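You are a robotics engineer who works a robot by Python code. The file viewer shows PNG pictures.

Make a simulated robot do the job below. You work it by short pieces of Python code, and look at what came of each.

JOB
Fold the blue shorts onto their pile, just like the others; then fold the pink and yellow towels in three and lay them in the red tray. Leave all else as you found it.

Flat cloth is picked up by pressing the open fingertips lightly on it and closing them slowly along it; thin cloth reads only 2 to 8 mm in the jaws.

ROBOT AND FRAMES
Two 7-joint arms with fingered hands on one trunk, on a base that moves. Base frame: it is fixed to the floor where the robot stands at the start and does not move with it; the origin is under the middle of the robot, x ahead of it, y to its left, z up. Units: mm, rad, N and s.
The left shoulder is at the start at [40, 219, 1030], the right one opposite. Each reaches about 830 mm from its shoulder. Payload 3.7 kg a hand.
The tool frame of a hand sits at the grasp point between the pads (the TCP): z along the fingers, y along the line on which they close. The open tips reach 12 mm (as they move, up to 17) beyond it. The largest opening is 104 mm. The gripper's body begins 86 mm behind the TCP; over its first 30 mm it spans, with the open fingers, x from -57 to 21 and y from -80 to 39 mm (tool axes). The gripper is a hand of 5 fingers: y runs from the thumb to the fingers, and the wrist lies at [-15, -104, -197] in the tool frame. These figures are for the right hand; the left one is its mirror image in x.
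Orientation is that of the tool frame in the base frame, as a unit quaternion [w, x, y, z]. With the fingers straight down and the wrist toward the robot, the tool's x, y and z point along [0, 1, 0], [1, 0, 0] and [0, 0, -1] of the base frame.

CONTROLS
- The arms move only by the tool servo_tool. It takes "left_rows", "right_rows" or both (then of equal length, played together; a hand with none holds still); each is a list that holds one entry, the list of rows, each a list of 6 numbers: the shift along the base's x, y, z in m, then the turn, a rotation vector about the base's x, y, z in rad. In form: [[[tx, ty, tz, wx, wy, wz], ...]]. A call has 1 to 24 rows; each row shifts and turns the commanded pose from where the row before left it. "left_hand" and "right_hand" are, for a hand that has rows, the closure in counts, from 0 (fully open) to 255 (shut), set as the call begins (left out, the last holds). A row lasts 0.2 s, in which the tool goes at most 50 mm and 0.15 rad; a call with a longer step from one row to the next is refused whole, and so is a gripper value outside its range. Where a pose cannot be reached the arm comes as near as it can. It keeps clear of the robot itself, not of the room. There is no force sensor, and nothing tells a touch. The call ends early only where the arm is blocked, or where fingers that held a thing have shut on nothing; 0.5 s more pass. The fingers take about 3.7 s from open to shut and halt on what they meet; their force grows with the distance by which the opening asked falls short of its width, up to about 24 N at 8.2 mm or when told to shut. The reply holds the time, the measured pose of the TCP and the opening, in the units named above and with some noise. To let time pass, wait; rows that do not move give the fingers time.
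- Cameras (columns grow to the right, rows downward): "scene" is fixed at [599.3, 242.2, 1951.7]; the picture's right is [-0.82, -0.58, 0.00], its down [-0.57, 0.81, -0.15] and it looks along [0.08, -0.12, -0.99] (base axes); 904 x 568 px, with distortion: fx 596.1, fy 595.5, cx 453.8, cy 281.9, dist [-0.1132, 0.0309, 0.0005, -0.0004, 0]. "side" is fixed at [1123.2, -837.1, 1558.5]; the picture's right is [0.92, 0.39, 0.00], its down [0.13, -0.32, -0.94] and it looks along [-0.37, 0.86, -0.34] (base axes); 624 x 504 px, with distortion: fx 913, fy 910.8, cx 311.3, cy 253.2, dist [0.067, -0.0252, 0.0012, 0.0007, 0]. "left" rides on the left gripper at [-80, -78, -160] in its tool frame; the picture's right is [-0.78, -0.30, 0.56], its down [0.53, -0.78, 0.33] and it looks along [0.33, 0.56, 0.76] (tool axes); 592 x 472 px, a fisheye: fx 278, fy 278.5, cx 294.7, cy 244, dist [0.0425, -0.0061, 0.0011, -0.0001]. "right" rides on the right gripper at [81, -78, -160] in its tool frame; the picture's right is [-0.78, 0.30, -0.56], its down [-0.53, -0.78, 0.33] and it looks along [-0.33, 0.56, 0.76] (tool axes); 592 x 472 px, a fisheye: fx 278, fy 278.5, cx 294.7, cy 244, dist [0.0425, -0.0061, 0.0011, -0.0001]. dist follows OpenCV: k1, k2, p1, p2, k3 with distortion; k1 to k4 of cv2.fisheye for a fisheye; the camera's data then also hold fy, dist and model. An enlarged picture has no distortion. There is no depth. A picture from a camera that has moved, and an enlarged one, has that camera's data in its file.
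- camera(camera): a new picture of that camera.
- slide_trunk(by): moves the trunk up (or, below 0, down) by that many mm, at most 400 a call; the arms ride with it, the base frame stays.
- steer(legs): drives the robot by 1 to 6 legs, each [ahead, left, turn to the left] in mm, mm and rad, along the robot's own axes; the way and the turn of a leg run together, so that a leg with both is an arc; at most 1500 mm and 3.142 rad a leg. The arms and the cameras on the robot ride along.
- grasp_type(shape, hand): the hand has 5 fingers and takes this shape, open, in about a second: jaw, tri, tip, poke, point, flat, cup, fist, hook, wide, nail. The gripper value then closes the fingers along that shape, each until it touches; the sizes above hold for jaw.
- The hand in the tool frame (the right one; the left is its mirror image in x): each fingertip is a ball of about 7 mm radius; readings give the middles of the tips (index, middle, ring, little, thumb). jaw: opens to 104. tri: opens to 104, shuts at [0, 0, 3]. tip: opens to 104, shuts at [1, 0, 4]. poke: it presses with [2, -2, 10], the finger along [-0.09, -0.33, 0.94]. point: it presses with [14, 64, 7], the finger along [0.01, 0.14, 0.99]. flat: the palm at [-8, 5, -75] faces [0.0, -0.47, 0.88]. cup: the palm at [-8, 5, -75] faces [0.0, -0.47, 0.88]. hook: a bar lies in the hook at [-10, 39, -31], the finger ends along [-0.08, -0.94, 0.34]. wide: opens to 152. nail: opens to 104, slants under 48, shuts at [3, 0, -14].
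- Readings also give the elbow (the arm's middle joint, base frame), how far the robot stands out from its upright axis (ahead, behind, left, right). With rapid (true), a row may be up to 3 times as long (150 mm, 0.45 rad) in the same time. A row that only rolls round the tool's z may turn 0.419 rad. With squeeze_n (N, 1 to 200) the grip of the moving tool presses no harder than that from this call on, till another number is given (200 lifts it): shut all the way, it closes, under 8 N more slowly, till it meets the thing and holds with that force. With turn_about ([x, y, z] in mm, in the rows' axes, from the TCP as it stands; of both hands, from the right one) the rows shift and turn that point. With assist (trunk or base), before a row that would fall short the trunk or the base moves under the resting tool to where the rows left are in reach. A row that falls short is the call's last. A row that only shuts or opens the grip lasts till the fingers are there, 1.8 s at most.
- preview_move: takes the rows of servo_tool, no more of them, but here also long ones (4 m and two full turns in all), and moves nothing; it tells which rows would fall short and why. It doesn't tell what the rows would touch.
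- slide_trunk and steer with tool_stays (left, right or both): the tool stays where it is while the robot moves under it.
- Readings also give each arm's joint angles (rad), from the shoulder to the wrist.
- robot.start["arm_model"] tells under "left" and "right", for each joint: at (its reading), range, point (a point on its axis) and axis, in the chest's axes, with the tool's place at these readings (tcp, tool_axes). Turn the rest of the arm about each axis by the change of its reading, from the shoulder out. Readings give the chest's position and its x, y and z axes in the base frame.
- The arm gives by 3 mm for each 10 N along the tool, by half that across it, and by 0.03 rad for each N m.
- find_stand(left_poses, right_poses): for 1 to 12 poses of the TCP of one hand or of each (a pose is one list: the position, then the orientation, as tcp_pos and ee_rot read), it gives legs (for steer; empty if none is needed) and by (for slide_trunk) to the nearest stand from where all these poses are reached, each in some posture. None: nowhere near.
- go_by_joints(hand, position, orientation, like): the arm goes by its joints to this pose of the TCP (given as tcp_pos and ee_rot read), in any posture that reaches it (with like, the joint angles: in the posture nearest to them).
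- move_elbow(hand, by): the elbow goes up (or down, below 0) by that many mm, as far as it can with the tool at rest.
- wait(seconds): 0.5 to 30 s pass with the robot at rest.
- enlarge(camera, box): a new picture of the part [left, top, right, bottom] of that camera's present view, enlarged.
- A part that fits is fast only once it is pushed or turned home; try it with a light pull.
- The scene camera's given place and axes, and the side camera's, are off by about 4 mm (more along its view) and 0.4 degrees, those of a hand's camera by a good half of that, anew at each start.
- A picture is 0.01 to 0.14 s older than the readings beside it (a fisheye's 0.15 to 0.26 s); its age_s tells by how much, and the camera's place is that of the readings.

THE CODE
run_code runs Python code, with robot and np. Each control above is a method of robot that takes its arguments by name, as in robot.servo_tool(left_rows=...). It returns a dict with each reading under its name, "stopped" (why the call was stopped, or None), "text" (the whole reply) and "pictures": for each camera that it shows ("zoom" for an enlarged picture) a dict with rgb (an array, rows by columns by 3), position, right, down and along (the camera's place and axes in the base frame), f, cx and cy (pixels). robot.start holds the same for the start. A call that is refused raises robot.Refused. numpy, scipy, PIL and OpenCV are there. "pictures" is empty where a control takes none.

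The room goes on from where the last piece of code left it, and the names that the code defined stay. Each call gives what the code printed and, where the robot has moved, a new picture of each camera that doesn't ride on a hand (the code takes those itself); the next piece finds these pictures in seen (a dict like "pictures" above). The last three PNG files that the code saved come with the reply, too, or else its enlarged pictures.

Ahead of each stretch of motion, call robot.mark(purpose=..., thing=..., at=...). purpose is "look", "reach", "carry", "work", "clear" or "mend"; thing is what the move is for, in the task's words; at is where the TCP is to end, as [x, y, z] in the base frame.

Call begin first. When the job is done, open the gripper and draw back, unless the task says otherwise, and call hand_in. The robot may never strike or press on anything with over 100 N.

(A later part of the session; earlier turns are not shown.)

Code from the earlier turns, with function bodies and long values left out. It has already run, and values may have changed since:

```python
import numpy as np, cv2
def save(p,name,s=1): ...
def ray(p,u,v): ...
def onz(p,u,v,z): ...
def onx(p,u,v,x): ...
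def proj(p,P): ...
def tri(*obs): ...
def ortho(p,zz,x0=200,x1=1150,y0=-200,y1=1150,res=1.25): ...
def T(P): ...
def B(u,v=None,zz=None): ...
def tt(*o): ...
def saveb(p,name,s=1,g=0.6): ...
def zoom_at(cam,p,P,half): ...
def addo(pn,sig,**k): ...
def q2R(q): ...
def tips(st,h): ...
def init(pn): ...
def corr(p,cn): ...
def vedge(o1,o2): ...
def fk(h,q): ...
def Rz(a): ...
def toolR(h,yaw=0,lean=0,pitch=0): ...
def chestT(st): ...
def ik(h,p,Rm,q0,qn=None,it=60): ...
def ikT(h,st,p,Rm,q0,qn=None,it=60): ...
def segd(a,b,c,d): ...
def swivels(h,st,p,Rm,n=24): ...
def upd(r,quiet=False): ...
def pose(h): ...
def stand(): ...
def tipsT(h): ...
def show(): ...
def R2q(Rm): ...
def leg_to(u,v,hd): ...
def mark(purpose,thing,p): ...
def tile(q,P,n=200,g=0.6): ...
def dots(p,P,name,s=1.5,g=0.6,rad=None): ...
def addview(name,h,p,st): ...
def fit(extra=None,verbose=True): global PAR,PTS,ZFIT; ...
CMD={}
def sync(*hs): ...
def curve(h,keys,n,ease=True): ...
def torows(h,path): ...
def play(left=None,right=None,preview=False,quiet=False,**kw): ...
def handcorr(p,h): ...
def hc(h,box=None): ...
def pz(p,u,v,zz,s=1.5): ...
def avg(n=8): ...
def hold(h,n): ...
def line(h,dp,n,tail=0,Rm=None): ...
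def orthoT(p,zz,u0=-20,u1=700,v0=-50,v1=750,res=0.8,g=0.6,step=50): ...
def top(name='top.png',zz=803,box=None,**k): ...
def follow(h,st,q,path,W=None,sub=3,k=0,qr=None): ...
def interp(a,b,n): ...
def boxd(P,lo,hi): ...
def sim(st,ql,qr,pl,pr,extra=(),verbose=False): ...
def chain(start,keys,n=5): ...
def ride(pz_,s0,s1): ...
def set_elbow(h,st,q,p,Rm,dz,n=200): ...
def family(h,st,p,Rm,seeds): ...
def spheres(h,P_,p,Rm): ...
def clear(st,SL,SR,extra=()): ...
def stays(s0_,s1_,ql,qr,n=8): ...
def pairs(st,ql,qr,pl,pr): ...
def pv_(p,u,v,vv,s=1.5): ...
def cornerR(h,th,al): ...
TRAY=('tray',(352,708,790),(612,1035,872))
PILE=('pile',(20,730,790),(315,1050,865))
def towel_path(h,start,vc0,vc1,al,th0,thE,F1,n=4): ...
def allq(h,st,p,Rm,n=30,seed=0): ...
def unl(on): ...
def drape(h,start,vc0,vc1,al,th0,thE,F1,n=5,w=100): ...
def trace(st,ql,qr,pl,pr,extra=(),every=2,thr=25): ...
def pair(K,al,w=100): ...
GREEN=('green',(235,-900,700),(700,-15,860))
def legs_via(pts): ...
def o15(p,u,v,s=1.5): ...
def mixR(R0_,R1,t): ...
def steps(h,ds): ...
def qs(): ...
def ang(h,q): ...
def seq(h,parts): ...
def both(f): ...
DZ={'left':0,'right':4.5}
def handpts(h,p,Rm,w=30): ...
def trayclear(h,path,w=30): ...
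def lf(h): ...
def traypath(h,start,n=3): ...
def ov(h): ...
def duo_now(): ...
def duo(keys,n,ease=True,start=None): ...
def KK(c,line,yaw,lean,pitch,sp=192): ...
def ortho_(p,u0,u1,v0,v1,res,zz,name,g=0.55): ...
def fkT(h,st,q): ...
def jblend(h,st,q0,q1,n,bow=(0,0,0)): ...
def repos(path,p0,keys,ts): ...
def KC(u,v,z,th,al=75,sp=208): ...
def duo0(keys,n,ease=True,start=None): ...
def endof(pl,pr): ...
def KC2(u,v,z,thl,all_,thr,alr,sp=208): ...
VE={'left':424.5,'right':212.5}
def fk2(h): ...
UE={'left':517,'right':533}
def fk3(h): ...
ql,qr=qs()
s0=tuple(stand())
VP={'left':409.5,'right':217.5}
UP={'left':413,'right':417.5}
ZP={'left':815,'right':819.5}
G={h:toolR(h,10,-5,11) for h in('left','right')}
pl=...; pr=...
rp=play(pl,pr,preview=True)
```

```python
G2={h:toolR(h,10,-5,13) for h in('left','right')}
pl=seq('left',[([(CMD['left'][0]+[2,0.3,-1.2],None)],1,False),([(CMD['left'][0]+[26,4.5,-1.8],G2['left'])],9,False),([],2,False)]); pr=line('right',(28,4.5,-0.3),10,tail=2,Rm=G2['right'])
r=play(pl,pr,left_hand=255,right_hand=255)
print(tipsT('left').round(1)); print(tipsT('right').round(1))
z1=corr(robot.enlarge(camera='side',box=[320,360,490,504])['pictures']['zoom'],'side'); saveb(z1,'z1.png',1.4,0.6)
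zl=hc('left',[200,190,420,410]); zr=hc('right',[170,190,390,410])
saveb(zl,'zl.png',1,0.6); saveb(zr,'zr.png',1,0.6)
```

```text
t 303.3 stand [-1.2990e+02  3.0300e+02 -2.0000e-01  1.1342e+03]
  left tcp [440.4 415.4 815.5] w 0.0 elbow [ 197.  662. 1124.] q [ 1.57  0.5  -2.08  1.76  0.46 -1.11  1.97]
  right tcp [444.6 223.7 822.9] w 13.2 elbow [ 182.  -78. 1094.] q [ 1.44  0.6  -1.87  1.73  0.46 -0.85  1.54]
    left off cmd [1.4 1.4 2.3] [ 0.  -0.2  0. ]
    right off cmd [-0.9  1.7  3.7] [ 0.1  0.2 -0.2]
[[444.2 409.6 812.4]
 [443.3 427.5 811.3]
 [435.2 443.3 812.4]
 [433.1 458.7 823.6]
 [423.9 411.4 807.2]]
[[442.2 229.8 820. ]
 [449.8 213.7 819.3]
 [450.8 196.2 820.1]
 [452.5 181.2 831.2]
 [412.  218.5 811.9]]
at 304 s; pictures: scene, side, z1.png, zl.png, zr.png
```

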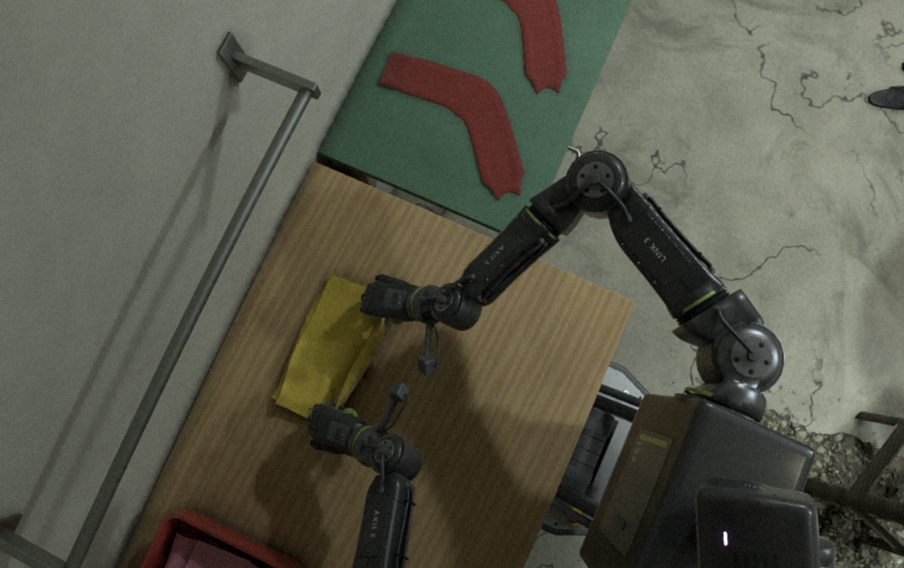

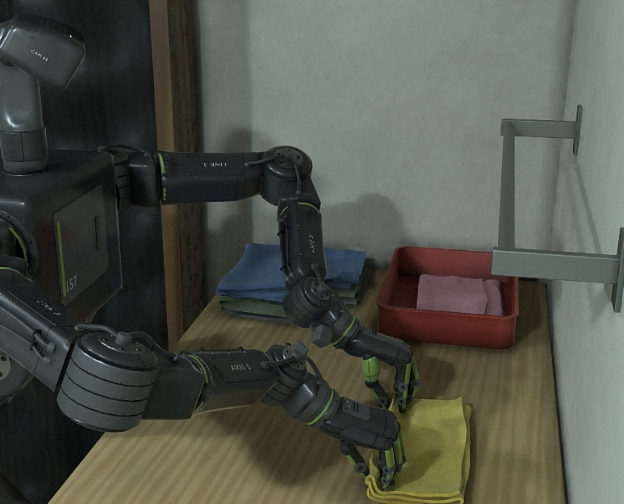

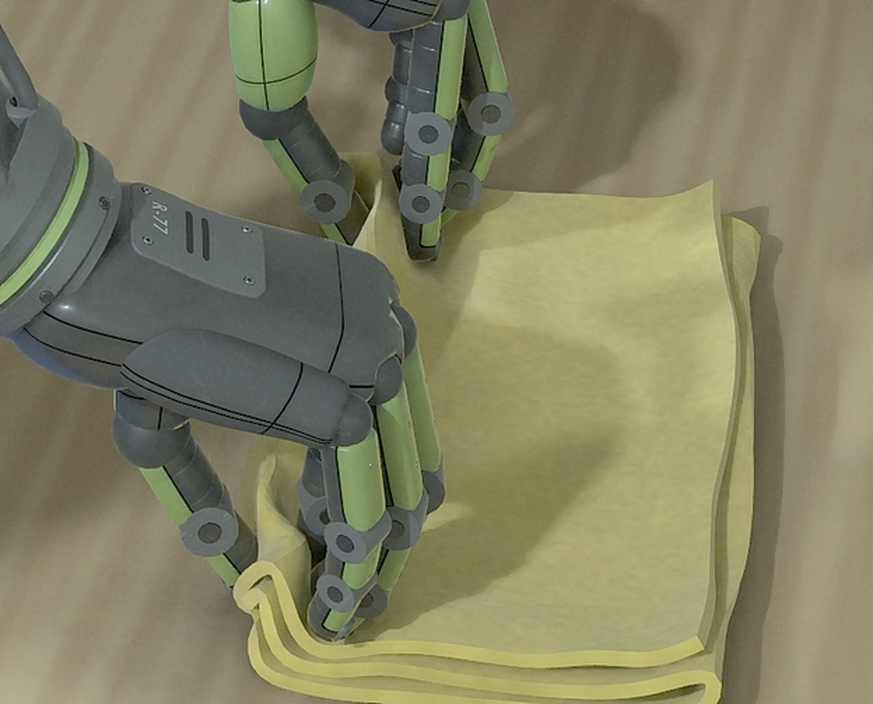

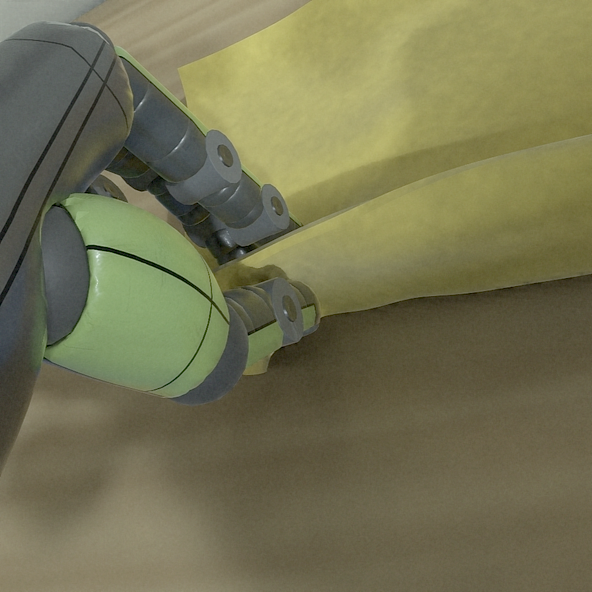

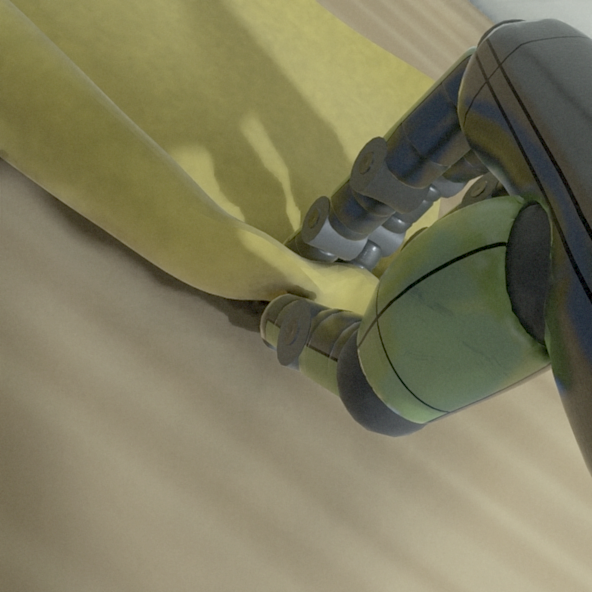

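```python
pl=line('left',(0,0,4),2,tail=2); pr=line('right',(0,0,5),2,tail=2)
r=play(pl,pr)
print(tipsT('left').round(1)); print(tipsT('right').round(1))
z1=corr(robot.enlarge(camera='side',box=[320,360,490,504])['pictures']['zoom'],'side'); saveb(z1,'z1.png',1.4,0.6)
zr=hc('right',[170,190,390,410]); saveb(zr,'zr.png',1,0.6)
```

```text
t 305.0 stand [-1.2990e+02  3.0290e+02 -2.0000e-01  1.1341e+03]
  left tcp [439.9 415.4 817.6] w 0.0 elbow [ 197.  663. 1126.] q [ 1.57  0.51 -2.08  1.77  0.47 -1.12  1.96]
  right tcp [445.  223.4 825.9] w 0.0 elbow [ 181.  -80. 1095.] q [ 1.44  0.61 -1.86  1.74  0.45 -0.86  1.54]
    left off cmd [0.9 1.4 0.4] [ 0.  -0.1  0. ]
    right off cmd [-0.5  1.4  1.7] [ 0.1 -0.2 -0.1]
[[444.6 409.3 815.1]
 [443.8 425.2 813. ]
 [434.8 443.3 814.5]
 [432.7 458.6 825.7]
 [425.3 410.6 810.2]]
[[443.9 229.8 823.5]
 [446.9 214.9 820.8]
 [450.4 196.4 822.9]
 [452.9 180.9 834.2]
 [426.1 223.7 819.6]]
at 305 s; pictures: scene, side, z1.png, zr.png
```

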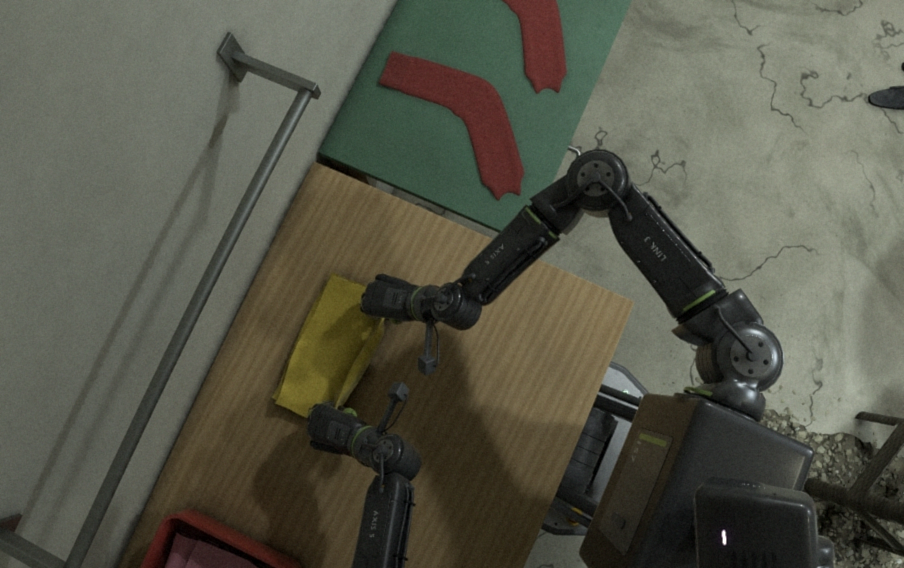

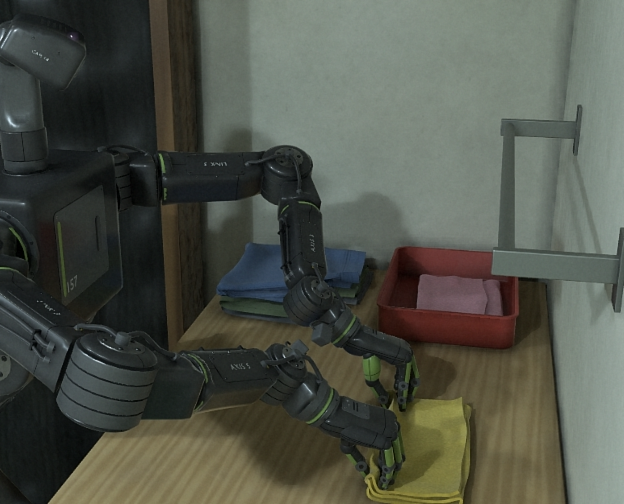

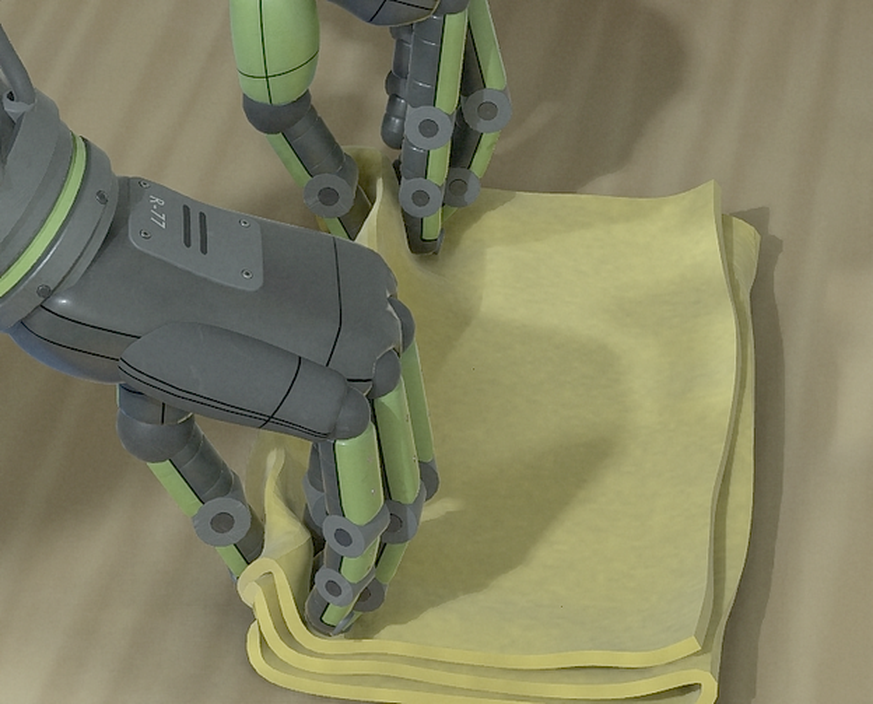

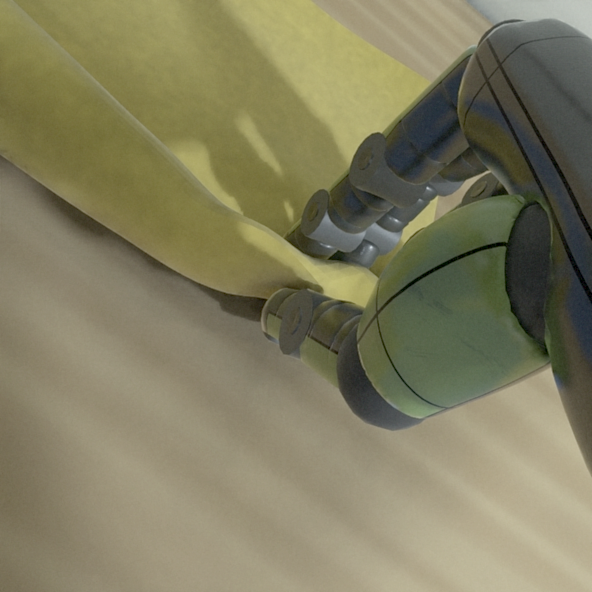

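```python
zr=hc('right',[170,190,390,410]); saveb(zr,'zr.png',1,0.6)
z1=corr(robot.enlarge(camera='side',box=[340,430,430,504])['pictures']['zoom'],'side'); saveb(z1,'z1.png',1.4,0.6)
ql,qr=qs(); s0=tuple(stand()); c,yw,sp,dz=duo_now(); print(c,yw,sp,dz)
pl,pr=duo([KK((456,c[1],875),yw,10,-5,14,sp),KK((490,c[1],945),yw,10,-5,20,sp),KK((512,c[1]+8,1058),yw,10,-6,30,sp)],13)
a,b,w_,e_=sim(s0,ql,qr,pl,pr,extra=[TRAY,PILE,GREEN]); print(a.round(2),b.round(2),w_,e_)
sD=(-84,490,23,s0[3])
for t in np.linspace(0,1,5)[1:]:
    st=tuple(np.array(s0)*(1-t)+np.array(sD)*t); a_,b_=ride(pl[-1],s0,st),ride(pr[-1],s0,st)
    w=sim(st,a,b,[a_],[b_],extra=[TRAY,PILE])[2]; print('  ',a_[0].round(),b_[0].round(),{k:v for k,v in w.items() if v<70})
sv=dict(CMD); CMD['left'],CMD['right']=a_,b_
l2,r2=duo([KK((577,858,1058),11,13,-7,37),KK((592,873,1000),7,10,-7,38),KK((588,873,970),7,10,-7,38),KK((558,873,956),3,10,-7,34),KK((518,873,922),1,10,-6,26),KK((462,873,845),0,10,-5,3),KK((442,871,846),0,10,-5,0)],30); CMD.update(sv)
print(sim(sD,a,b,l2,r2,extra=[PILE])[2:]); trace(sD,a,b,l2,r2,extra=[PILE],every=3)
```

```text
[442.25 318.   818.45] 1.9389603447334087 192.10999453438126 -2.4999999999998863
[ 1.95  0.56 -1.95  1.76  0.63 -1.14  1.73] [ 1.79  0.61 -1.73  1.68  0.67 -0.84  1.36] {'door': 305, 'wall': 150, 'table': 119, 'rail': 91, 'arms': 15, 'chest': 186, 'tray': 229, 'pile': 210, 'green': 157, 'err': 0, 'liml': 50, 'limr': 70} (array([ 172.,  673., 1232.]), array([ 175.,  -82., 1191.]))
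   [ 505.  533. 1058.] [ 531.  342. 1062.] {'arms': 20, 'err': 0, 'liml': 62}
   [ 495.  641. 1058.] [ 540.  455. 1062.] {'rail': 65, 'arms': 20, 'err': 0, 'liml': 62}
   [ 478.  748. 1058.] [ 542.  566. 1062.] {'rail': 61, 'arms': 20, 'err': 0, 'liml': 62}
   [ 456.  851. 1058.] [ 538.  677. 1062.] {'door': 57, 'wall': 64, 'rail': 60, 'arms': 20, 'err': 0, 'liml': 62}
({'door': 52, 'wall': 44, 'table': 150, 'rail': 52, 'arms': 17, 'chest': 144, 'pile': 82, 'err': -3, 'liml': 15, 'limr': 42}, (array([  65.,  954., 1157.]), array([ 324.,  436., 1087.])))
[ 485.  881. 1058.] [ 1.92  0.59 -1.96  1.63  0.6  -0.94  1.65] [  45.  956. 1221.] | [ 1.77  0.5  -1.72  1.57  0.61 -0.89  1.43] [ 352.  290. 1187.] 0 {}
[ 518.  915. 1058.] [ 1.87  0.59 -1.97  1.43  0.6  -0.66  1.54] [  47.  958. 1209.] | [ 1.74  0.36 -1.72  1.41  0.53 -0.96  1.5 ] [ 351.  334. 1182.] 0 {}
[ 550.  945. 1058.] [ 1.84  0.55 -2.02  1.18  0.7  -0.33  1.39] [  59.  951. 1201.] | [ 1.71  0.21 -1.72  1.24  0.47 -1.04  1.58] [ 344.  381. 1175.] 0 {}
[ 574.  964. 1033.] [ 1.78  0.45 -2.13  0.93  0.81 -0.06  1.32] [  84.  933. 1186.] | [ 1.65  0.1  -1.75  1.09  0.39 -1.06  1.65] [ 336.  414. 1157.] 0 {}
[577. 968. 973.] [ 1.58  0.46 -1.92  0.83  0.7  -0.01  1.22] [  89.  934. 1130.] | [ 1.55  0.06 -1.8   1.03  0.28 -1.06  1.76] [ 331.  427. 1124.] 0 {}
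[541. 969. 947.] [ 1.66  0.54 -2.08  1.    0.76 -0.07  1.26] [  69.  952. 1150.] | [ 1.54  0.08 -1.78  1.2   0.37 -1.2   1.76] [ 333.  421. 1121.] 0 {}
[508. 969. 911.] [ 1.79  0.49 -2.42  1.08  0.95 -0.02  1.33] [  74.  943. 1184.] | [ 1.51  0.07 -1.75  1.24  0.49 -1.25  1.72] [ 331.  425. 1111.] 0 {}
[487. 969. 867.] [ 1.68  0.52 -2.23  1.01  1.89 -0.25  0.26] [  72.  949. 1153.] | [ 1.45  0.04 -1.72  1.18  0.63 -1.23  1.65] [ 327.  432. 1094.] 0 {}
[466. 969. 846.] [ 1.64  0.51 -2.18  0.97  1.95 -0.42  0.17] [  74.  947. 1145.] | [ 1.42  0.02 -1.68  1.14  0.75 -1.23  1.57] [ 323.  437. 1086.] 0 {}
[442. 967. 846.] [ 1.69  0.55 -2.22  1.04  1.95 -0.49  0.2 ] [  65.  954. 1157.] | [ 1.43  0.03 -1.66  1.18  0.82 -1.29  1.56] [ 324.  436. 1087.] 0 {}
at 305 s; pictures: zr.png, z1.png
```

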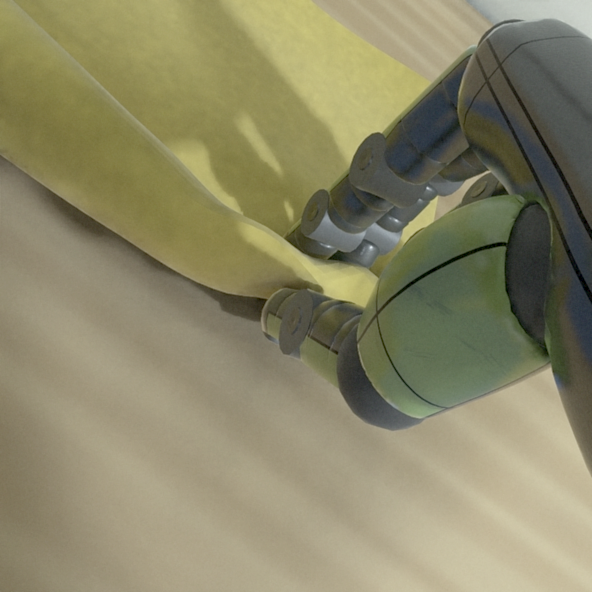

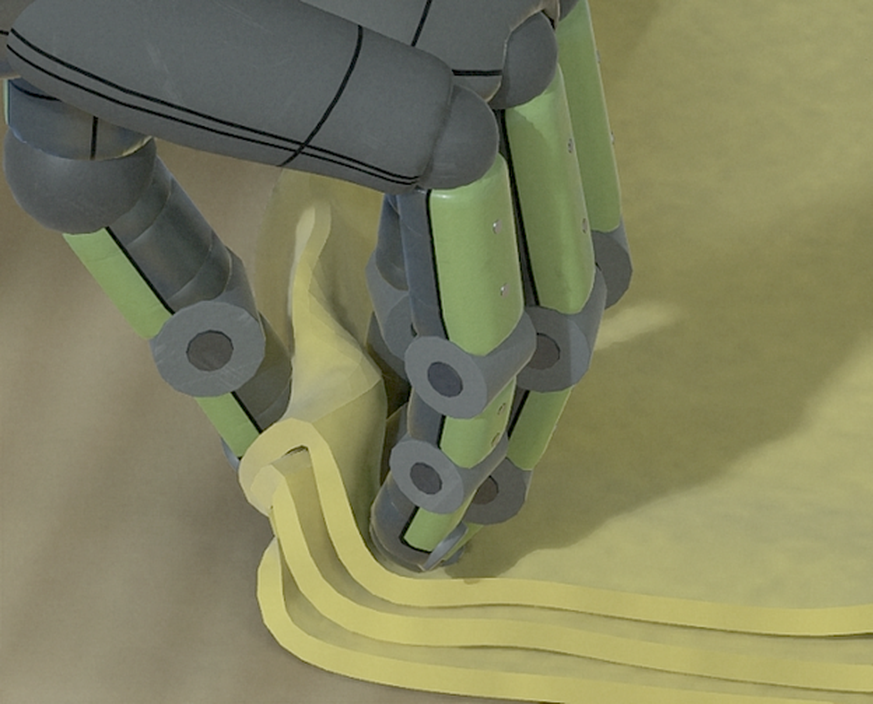

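```python
pl,pr=duo([KK((456,c[1],875),yw,10,-5,14,sp),KK((490,c[1],945),yw,10,-5,19,sp),KK((512,c[1]+8,1058),yw,10,-6,26,sp)],14)
rp=play(pl,pr,preview=True)
if 'every row is in reach' in rp['text']:
    mark('carry','yellow towel',(460,778,848))
    r=play(pl,pr)
    z1=corr(robot.enlarge(camera='side',box=[340,220,540,450])['pictures']['zoom'],'side'); saveb(z1,'z1.png',1.6,0.6)
    zl=hc('left'); zr=hc('right')
    saveb(zl,'zl.png',1.3,0.6); saveb(zr,'zr.png',1.3,0.6)
```

```text
every row is in reach
left fingertips at the last pose, as now bent (base frame): [[811.0, 439.0, 1056.0], [807.0, 455.0, 1054.0], [796.0, 470.0, 1055.0], [787.0, 484.0, 1065.0], [793.0, 438.0, 1047.0]]
right fingertips at the last pose, as now bent (base frame): [[844.0, 262.0, 1060.0], [851.0, 248.0, 1058.0], [858.0, 230.0, 1059.0], [860.0, 215.0, 1070.0], [829.0, 253.0, 1052.0]]
t 308.3 stand [-1.2990e+02  3.0290e+02 -2.0000e-01  1.1338e+03]
  left tcp [ 510.5  423.6 1058.3] w 0.0 elbow [ 172.  673. 1240.] q [ 1.98  0.55 -1.94  1.72  0.75 -1.12  1.67]
  right tcp [ 513.9  230.4 1062.6] w 0.0 elbow [ 175.  -78. 1203.] q [ 1.84  0.61 -1.75  1.67  0.81 -0.85  1.3 ]
    left off cmd [1.8 1.6 0.3] [ 0.  0. -0.]
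    right off cmd [-1.4  0.4  0.1] [ 0.2  0.2 -0.1]
at 311 s; pictures: scene, side, z1.png, zl.png, zr.png
```

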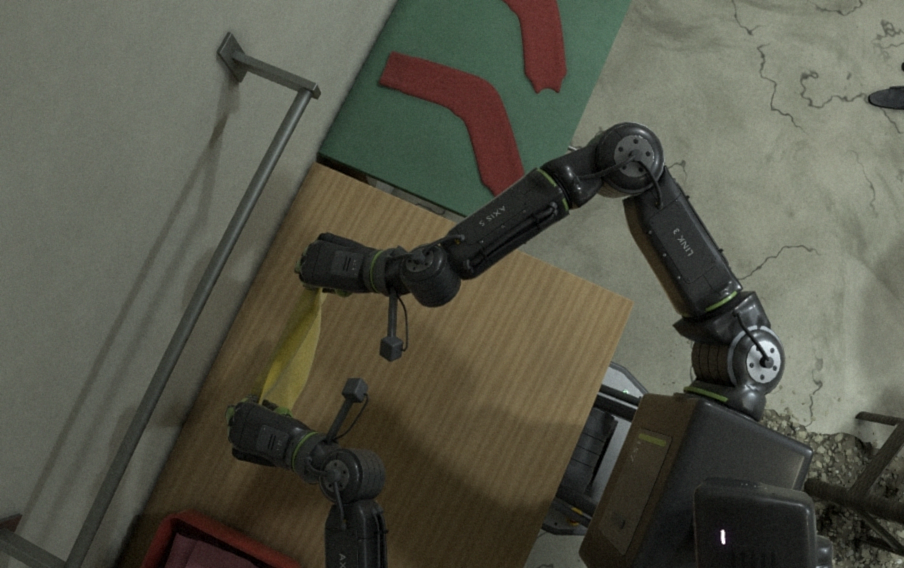

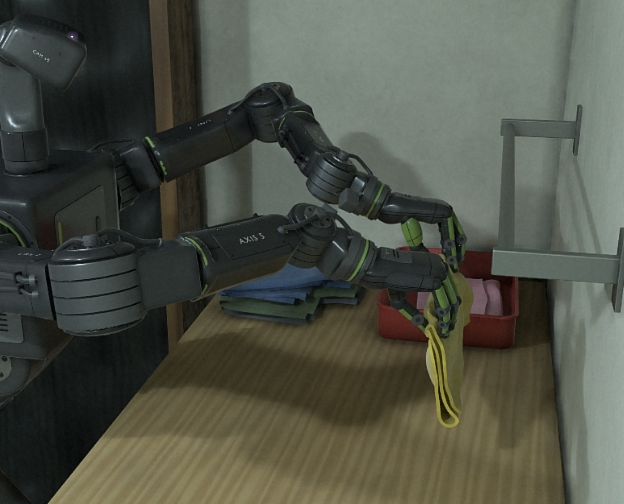

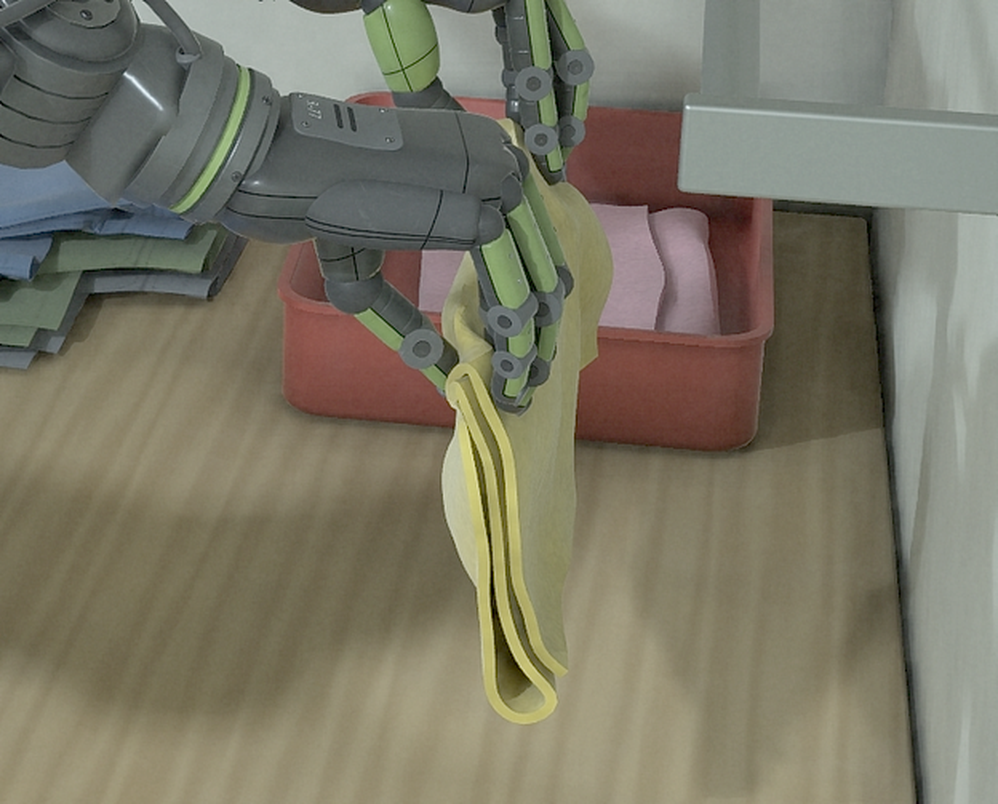

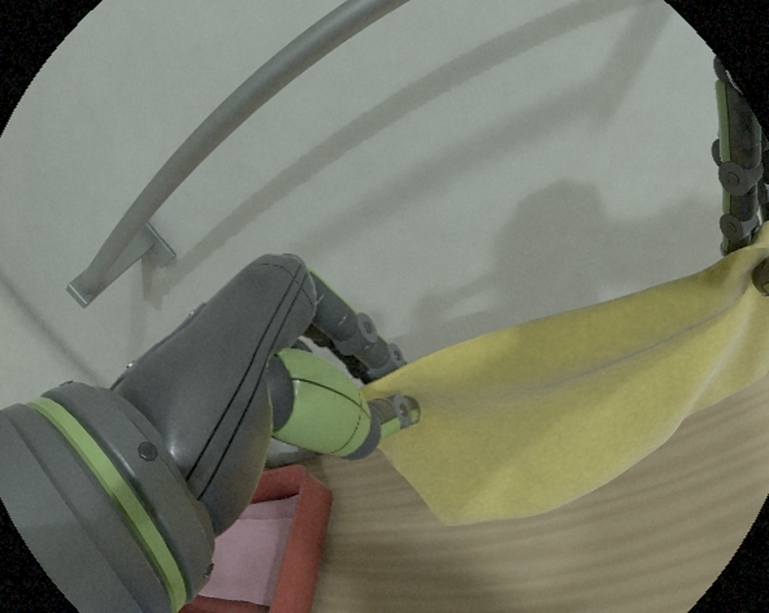

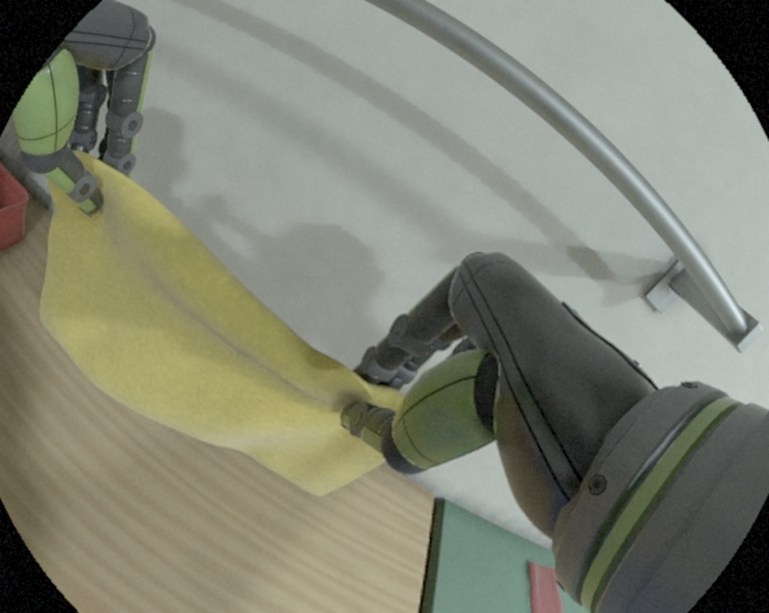

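```python
print([pv_(z1,a,b,196,1.6) for a,b in((528,722),(487,690),(556,700),(566,672))],tt((z1,528/1.6,718/1.6),(zr,322/1.3,494/1.3)))
leg=leg_to(-84,490,23); print(leg)
if pv_(z1,528,722,196,1.6)[2]>885:
    r=upd(robot.steer(legs=[leg])); sync()
    zl=hc('left'); zr=hc('right')
    saveb(zl,'zl.png',1.5,0.6); saveb(zr,'zr.png',1.5,0.6)
    z1=corr(robot.enlarge(camera='side',box=[370,170,560,360])['pictures']['zoom'],'side'); saveb(z1,'z1.png',1.4,0.6)
```

```text
[array([532.1, 196. , 917.3]), array([515.9, 196. , 929.4]), array([542.2, 196. , 928.2]), array([545.3, 196. , 940.7])] (array([531., 196., 918.]), [1.3, 1.3])
[82.55328498080027, 175.46510047961758, 0.40441194567807204]
t 312.9 stand [ -84.3  491.8   23.7 1134. ]
  left tcp [ 452.5  861.3 1057.2] w 0.0 elbow [  42.  953. 1239.] q [ 1.98  0.55 -1.94  1.73  0.74 -1.12  1.68]
  right tcp [ 533.8  686.1 1062.3] w 0.0 elbow [ 348.  266. 1203.] q [ 1.84  0.6  -1.75  1.67  0.8  -0.85  1.3 ]
at 315 s; pictures: scene, side, zl.png, zr.png, z1.png
```

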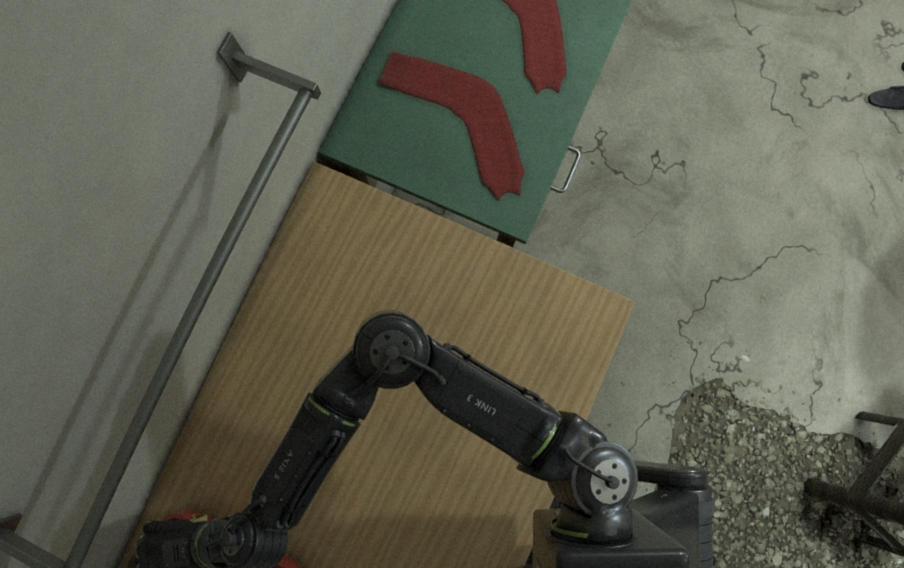

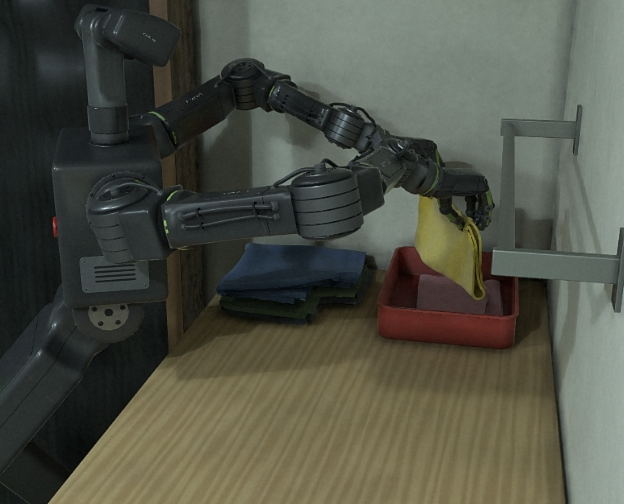

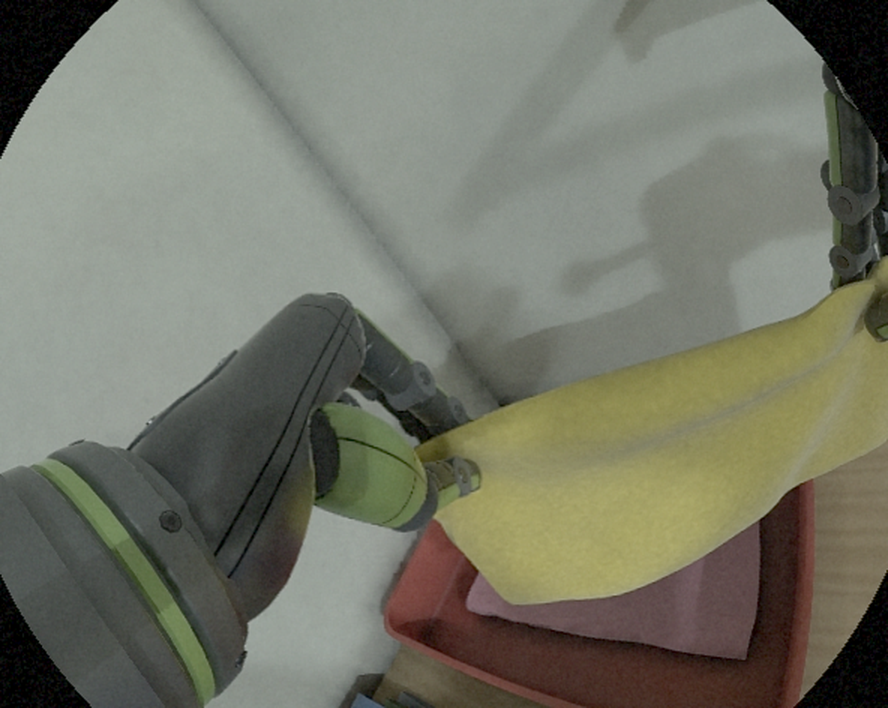

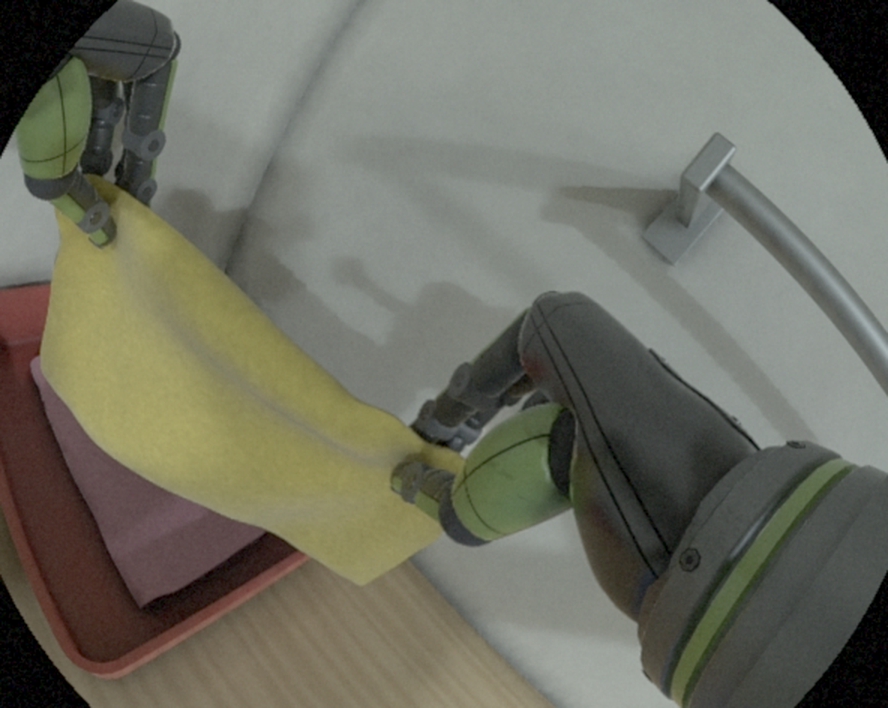

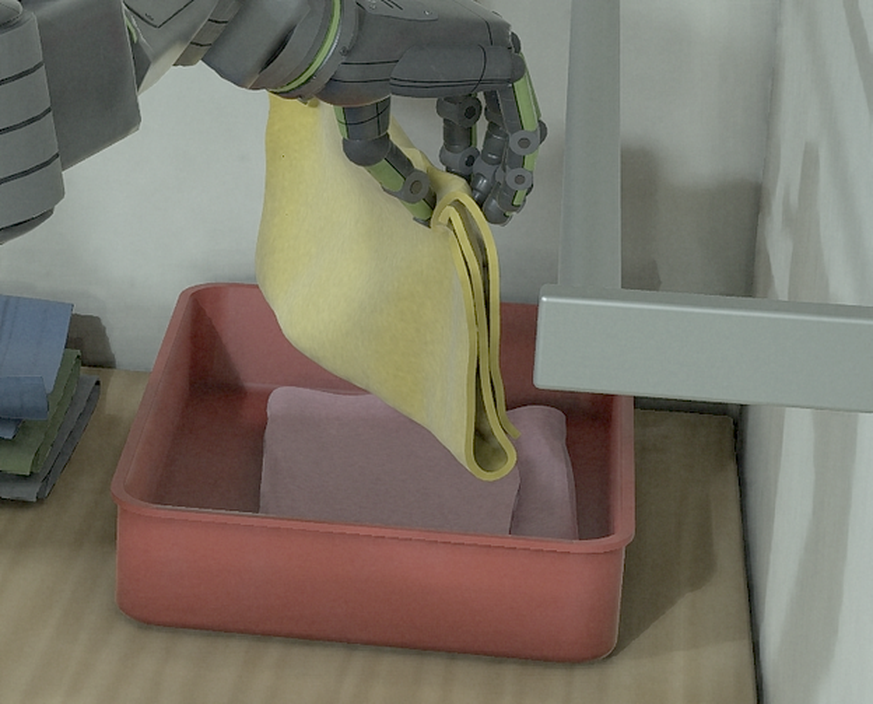

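```python
print('L bottom',tt((zl,513/1.5,602/1.5),(z1,262/1.4,285/1.4)),tt((zl,513/1.5,602/1.5),(zr,42/1.5,362/1.5)),[pz(zl,513,602,z) for z in (905,915,925)])
print('R bottom',tt((zr,362/1.5,584/1.5),(z1,488/1.4,476/1.4)))
ql,qr=qs(); s0=tuple(stand()); print(duo_now())
def K2(c,line,yl,ll,pl_,yr,lr,pr_,sp=193): return (np.array(c,float),line,sp,toolR('left',yl,ll,pl_),toolR('right',yr,lr,pr_))
for pL,uc in((30,590),(34,592),(40,596),(46,598)):
    A=[K2((uc-12,860,1052),6,12,-7,pL-1,13,-7,34),K2((uc,873,990),2,10,-7,pL,10,-7,36)]
    Bk=[K2((uc-3,873,963),2,10,-7,pL,10,-7,36),K2((562,873,949),1,10,-7,min(pL,34)-6,10,-7,32),K2((518,873,908),0,10,-6,17,10,-6,22),K2((470,873,846),0,10,-5,3,10,-5,3)]
    l2,r2=duo(A+Bk,36)
    print(pL,sim(s0,ql,qr,l2,r2,extra=[PILE])[2:])
    o=follow('left',s0,ql,l2); Q=np.array([x[0] for x in o]); print('  min q4',Q[:,3].min().round(2),'max q6',Q[:,5].max().round(2),'max step',np.abs(np.diff(Q,axis=0)).max(0).round(2))
```

```text
L bottom (array([419., 882., 924.]), [3.5, 3.5]) (array([405., 841., 988.]), [1.7, 1.7]) [array([419.5, 892.5, 905. ]), array([417.6, 886.3, 915. ]), array([415.7, 880.2, 925. ])]
R bottom (array([554., 657., 914.]), [2.0, 2.0])
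(array([ 493.14302432,  773.7192773 , 1057.5       ]), np.float64(24.920494675656254), np.float64(193.12651293905768), np.float64(-0.599999999999909))
30 ({'door': 52, 'wall': 44, 'table': 152, 'rail': 52, 'arms': 18, 'chest': 147, 'pile': 106, 'err': 0, 'liml': 55, 'limr': 44}, (array([  73.,  947., 1120.]), array([ 327.,  439., 1096.])))
  min q4 0.59 max q6 -0.31 max step [0.05 0.04 0.08 0.09 0.21 0.08 0.26]
34 ({'door': 52, 'wall': 44, 'table': 152, 'rail': 51, 'arms': 18, 'chest': 147, 'pile': 106, 'err': 0, 'liml': 46, 'limr': 44}, (array([  75.,  945., 1127.]), array([ 327.,  439., 1096.])))
  min q4 0.65 max q6 -0.19 max step [0.07 0.04 0.11 0.08 0.29 0.09 0.33]
40 ({'door': 52, 'wall': 44, 'table': 152, 'rail': 50, 'arms': 18, 'chest': 147, 'pile': 106, 'err': 0, 'liml': 3, 'limr': 44}, (array([  98.,  920., 1170.]), array([ 327.,  439., 1096.])))
  min q4 0.69 max q6 0.35 max step [0.08 0.03 0.21 0.08 0.33 0.1  0.33]
46 ({'door': 52, 'wall': 44, 'table': 152, 'rail': 50, 'arms': 18, 'chest': 147, 'pile': 106, 'err': 0, 'liml': 3, 'limr': 44}, (array([  98.,  920., 1171.]), array([ 327.,  439., 1096.])))
  min q4 0.71 max q6 0.35 max step [0.1  0.03 0.22 0.07 0.22 0.09 0.21]
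at 315 s; pictures: none, as the robot has not moved
```

```python
print('pink near corners',pz(zl,468,608,817),pz(zl,746,658,817),pz(zr,140,603,817),'right rim',pz(zl,803,500,862),pz(zl,785,695,862))
A=[K2((574,861,1050),0,12,-7,30,13,-7,33),K2((588,873,992),-7,10,-7,31,10,-7,35)]
Bk=[K2((586,873,962),-7,10,-7,31,10,-7,35),K2((555,873,949),-4,10,-7,25,10,-7,31),K2((508,873,905),-1,10,-6,16,10,-6,21),K2((456,873,846),0,10,-5,3,10,-5,3)]
l2,r2=duo(A+Bk,36); o=follow('left',s0,ql,l2); Q=np.array([x[0] for x in o]); print(sim(s0,ql,qr,l2,r2,extra=[PILE])[2:],Q[:,3].min().round(2),Q[:,5].max().round(2))
pl,pr=duo(A,14)
rp=play(pl,pr,preview=True)
if 'every row is in reach' in rp['text']:
    r=play(pl,pr)
    zl=hc('left'); zr=hc('right')
    saveb(zl,'zl.png',1.5,0.6); saveb(zr,'zr.png',1.5,0.6)
    z1=corr(robot.enlarge(camera='side',box=[400,200,560,360])['pictures']['zoom'],'side'); saveb(z1,'z1.png',1.4,0.6)
```

```text
pink near corners [418.  993.3 817. ] [424.1 734.  817. ] [430.4 745.  817. ] right rim [531.1 702.3 862. ] [395.6 703.5 862. ]
({'door': 52, 'wall': 44, 'table': 152, 'rail': 54, 'arms': 18, 'chest': 147, 'pile': 92, 'err': 0, 'liml': 37, 'limr': 45}, (array([  61.,  958., 1130.]), array([ 328.,  438., 1097.]))) 0.41 -0.32
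every row is in reach
left fingertips at the last pose, as now bent (base frame): [[796.0, 991.0, 991.0], [794.0, 1007.0, 989.0], [780.0, 1022.0, 989.0], [771.0, 1036.0, 999.0], [778.0, 992.0, 981.0]]
right fingertips at the last pose, as now bent (base frame): [[803.0, 811.0, 994.0], [807.0, 797.0, 992.0], [815.0, 779.0, 993.0], [816.0, 763.0, 1003.0], [787.0, 804.0, 984.0]]
t 318.6 stand [ -84.2  491.7   23.7 1134.9]
  left tcp [601.8 969.6 991.2] w 0.0 elbow [ 121.  897. 1119.] q [ 1.52  0.27 -1.54  0.49  1.88 -0.36 -0.26]
  right tcp [576.2 777.5 996.4] w 0.2 elbow [ 340.  417. 1149.] q [ 1.63  0.14 -1.8   1.22  0.38 -1.17  1.76]
    left off cmd [ 2.   0.8 -0.8] [-0.1  0.1 -0.1]
    right off cmd [ 0.   0.3 -0.1] [ 0.  -0.2  0.1]
at 319 s; pictures: scene, side, zl.png, zr.png, z1.png
```

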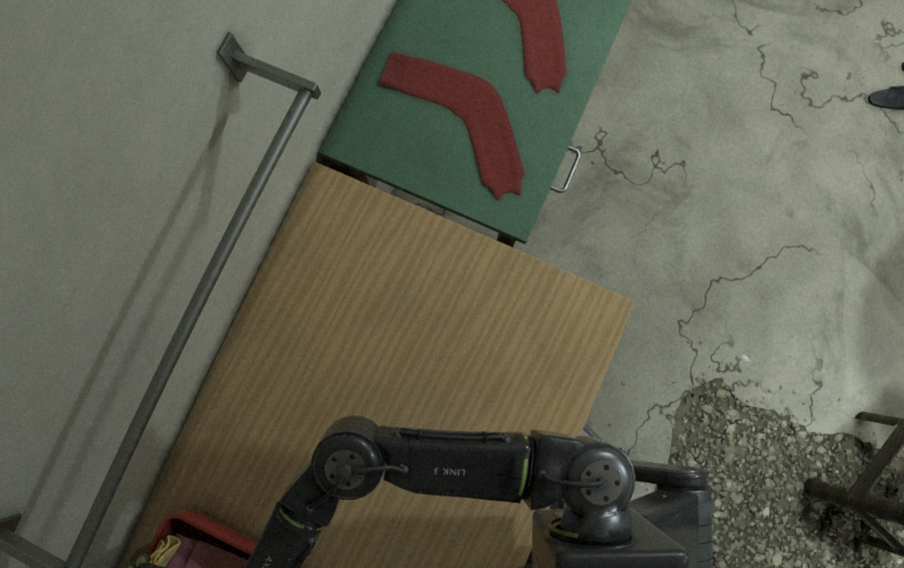

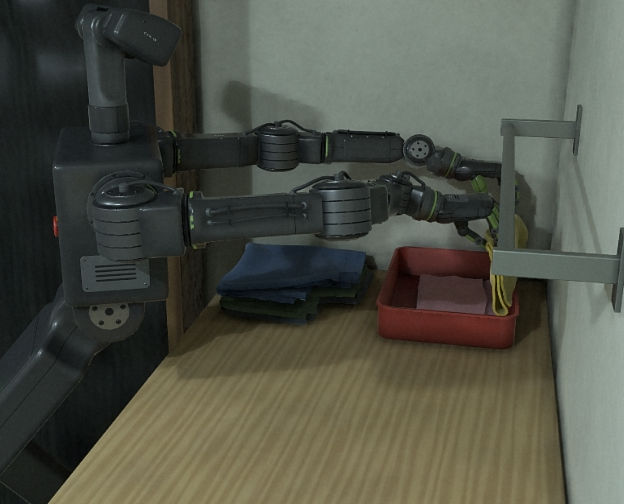

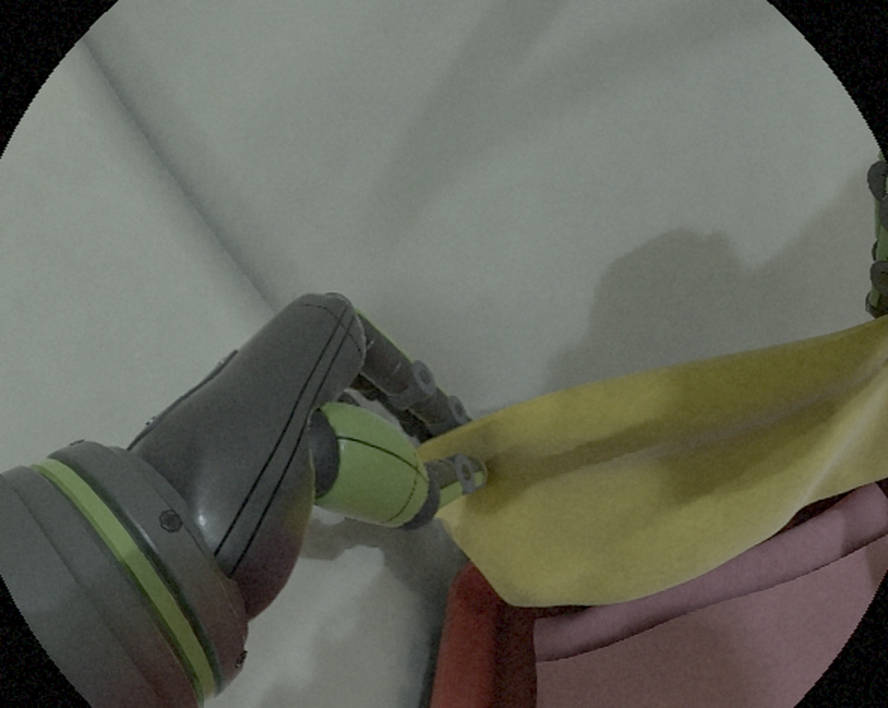

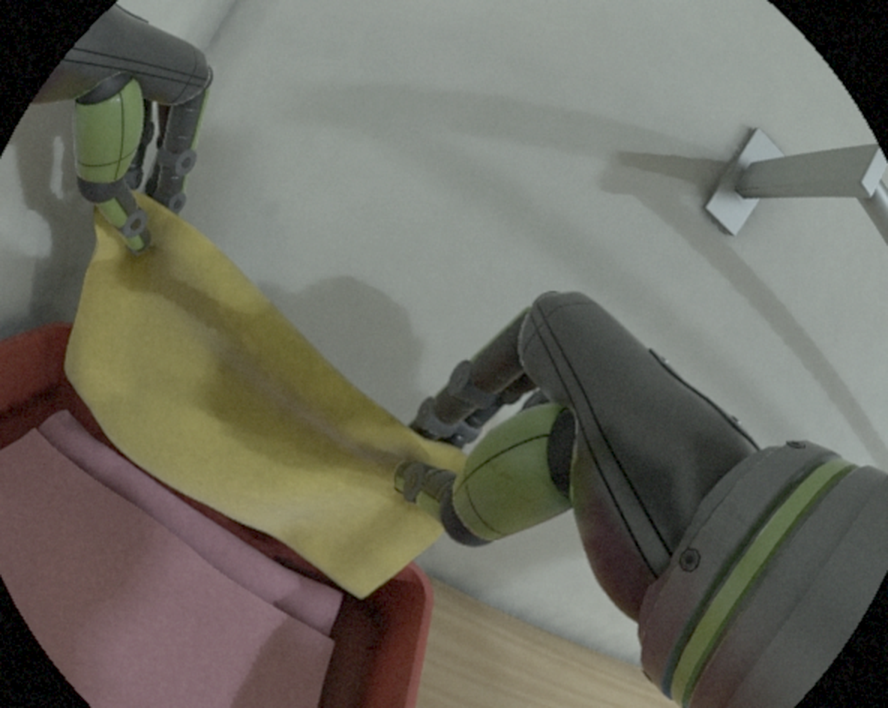

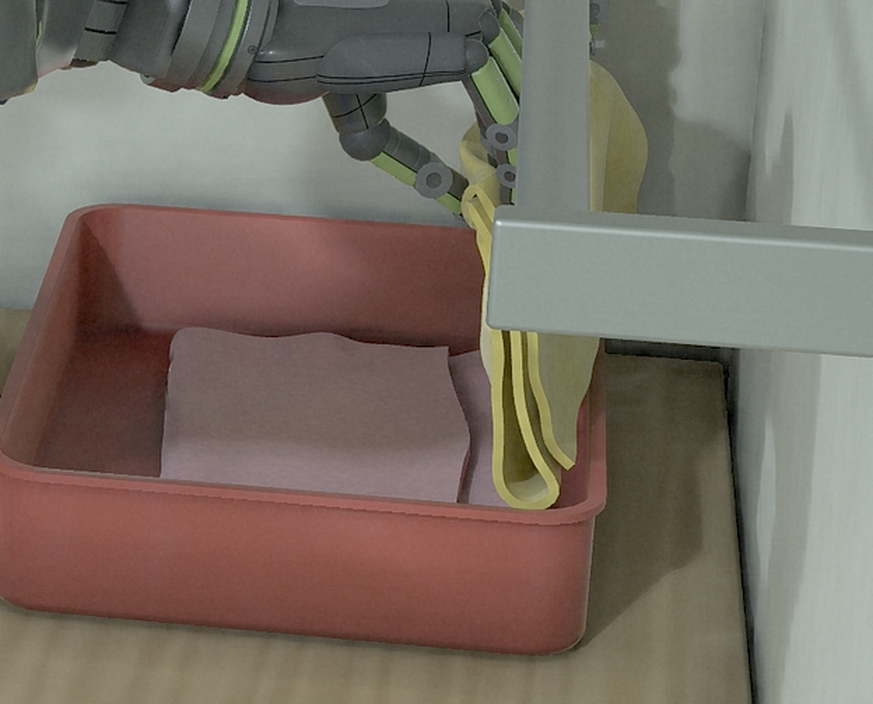

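```python
print(duo_now())
print(Bk)
```

```text
(array([588., 873., 992.]), np.float64(-6.999999999999998), np.float64(193.00000000000003), np.float64(0.0))
[(array([586., 873., 962.]), -7, 193, array([[-0.11054006,  0.844145  ,  0.52459519],
       [ 0.98836658,  0.14884554, -0.03124909],
       [-0.10446242,  0.51503807, -0.85077811]]), array([[-0.24119326,  0.80670728,  0.53948973],
       [ 0.9653289 ,  0.14224426,  0.21887597],
       [ 0.09982952,  0.57357644, -0.81304621]])), (array([555., 873., 949.]), -4, 193, array([[-0.12163209,  0.89253894,  0.43425786],
       [ 0.98641076,  0.1573787 , -0.047178  ],
       [-0.11045113,  0.42261826, -0.89955231]]), array([[-0.23416761,  0.844145  ,  0.48227041],
       [ 0.96656771,  0.14884554,  0.20878666],
       [ 0.10446242,  0.51503807, -0.85077811]])), (array([508., 873., 905.]), -1, 193, array([[-0.14432268,  0.94665797,  0.28811395],
       [ 0.98441602,  0.16692134, -0.05533872],
       [-0.10047921,  0.27563736, -0.9559958 ]]), array([[-0.20958747,  0.91939724,  0.33283901],
       [ 0.97290807,  0.16211454,  0.16482948],
       [ 0.09758573,  0.35836795, -0.92846618]])), (array([456., 873., 846.]), 0, 193, array([[-0.16849531,  0.98345811,  0.06647916],
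       [ 0.98185234,  0.1734102 , -0.07677819],
       [-0.0870363 ,  0.05233596, -0.99482945]]), array([[-0.17747948,  0.98345811,  0.03621029],
       [ 0.98026819,  0.1734102 ,  0.09488511],
       [ 0.0870363 ,  0.05233596, -0.99482945]]))]
at 319 s; pictures: none, as the robot has not moved
```

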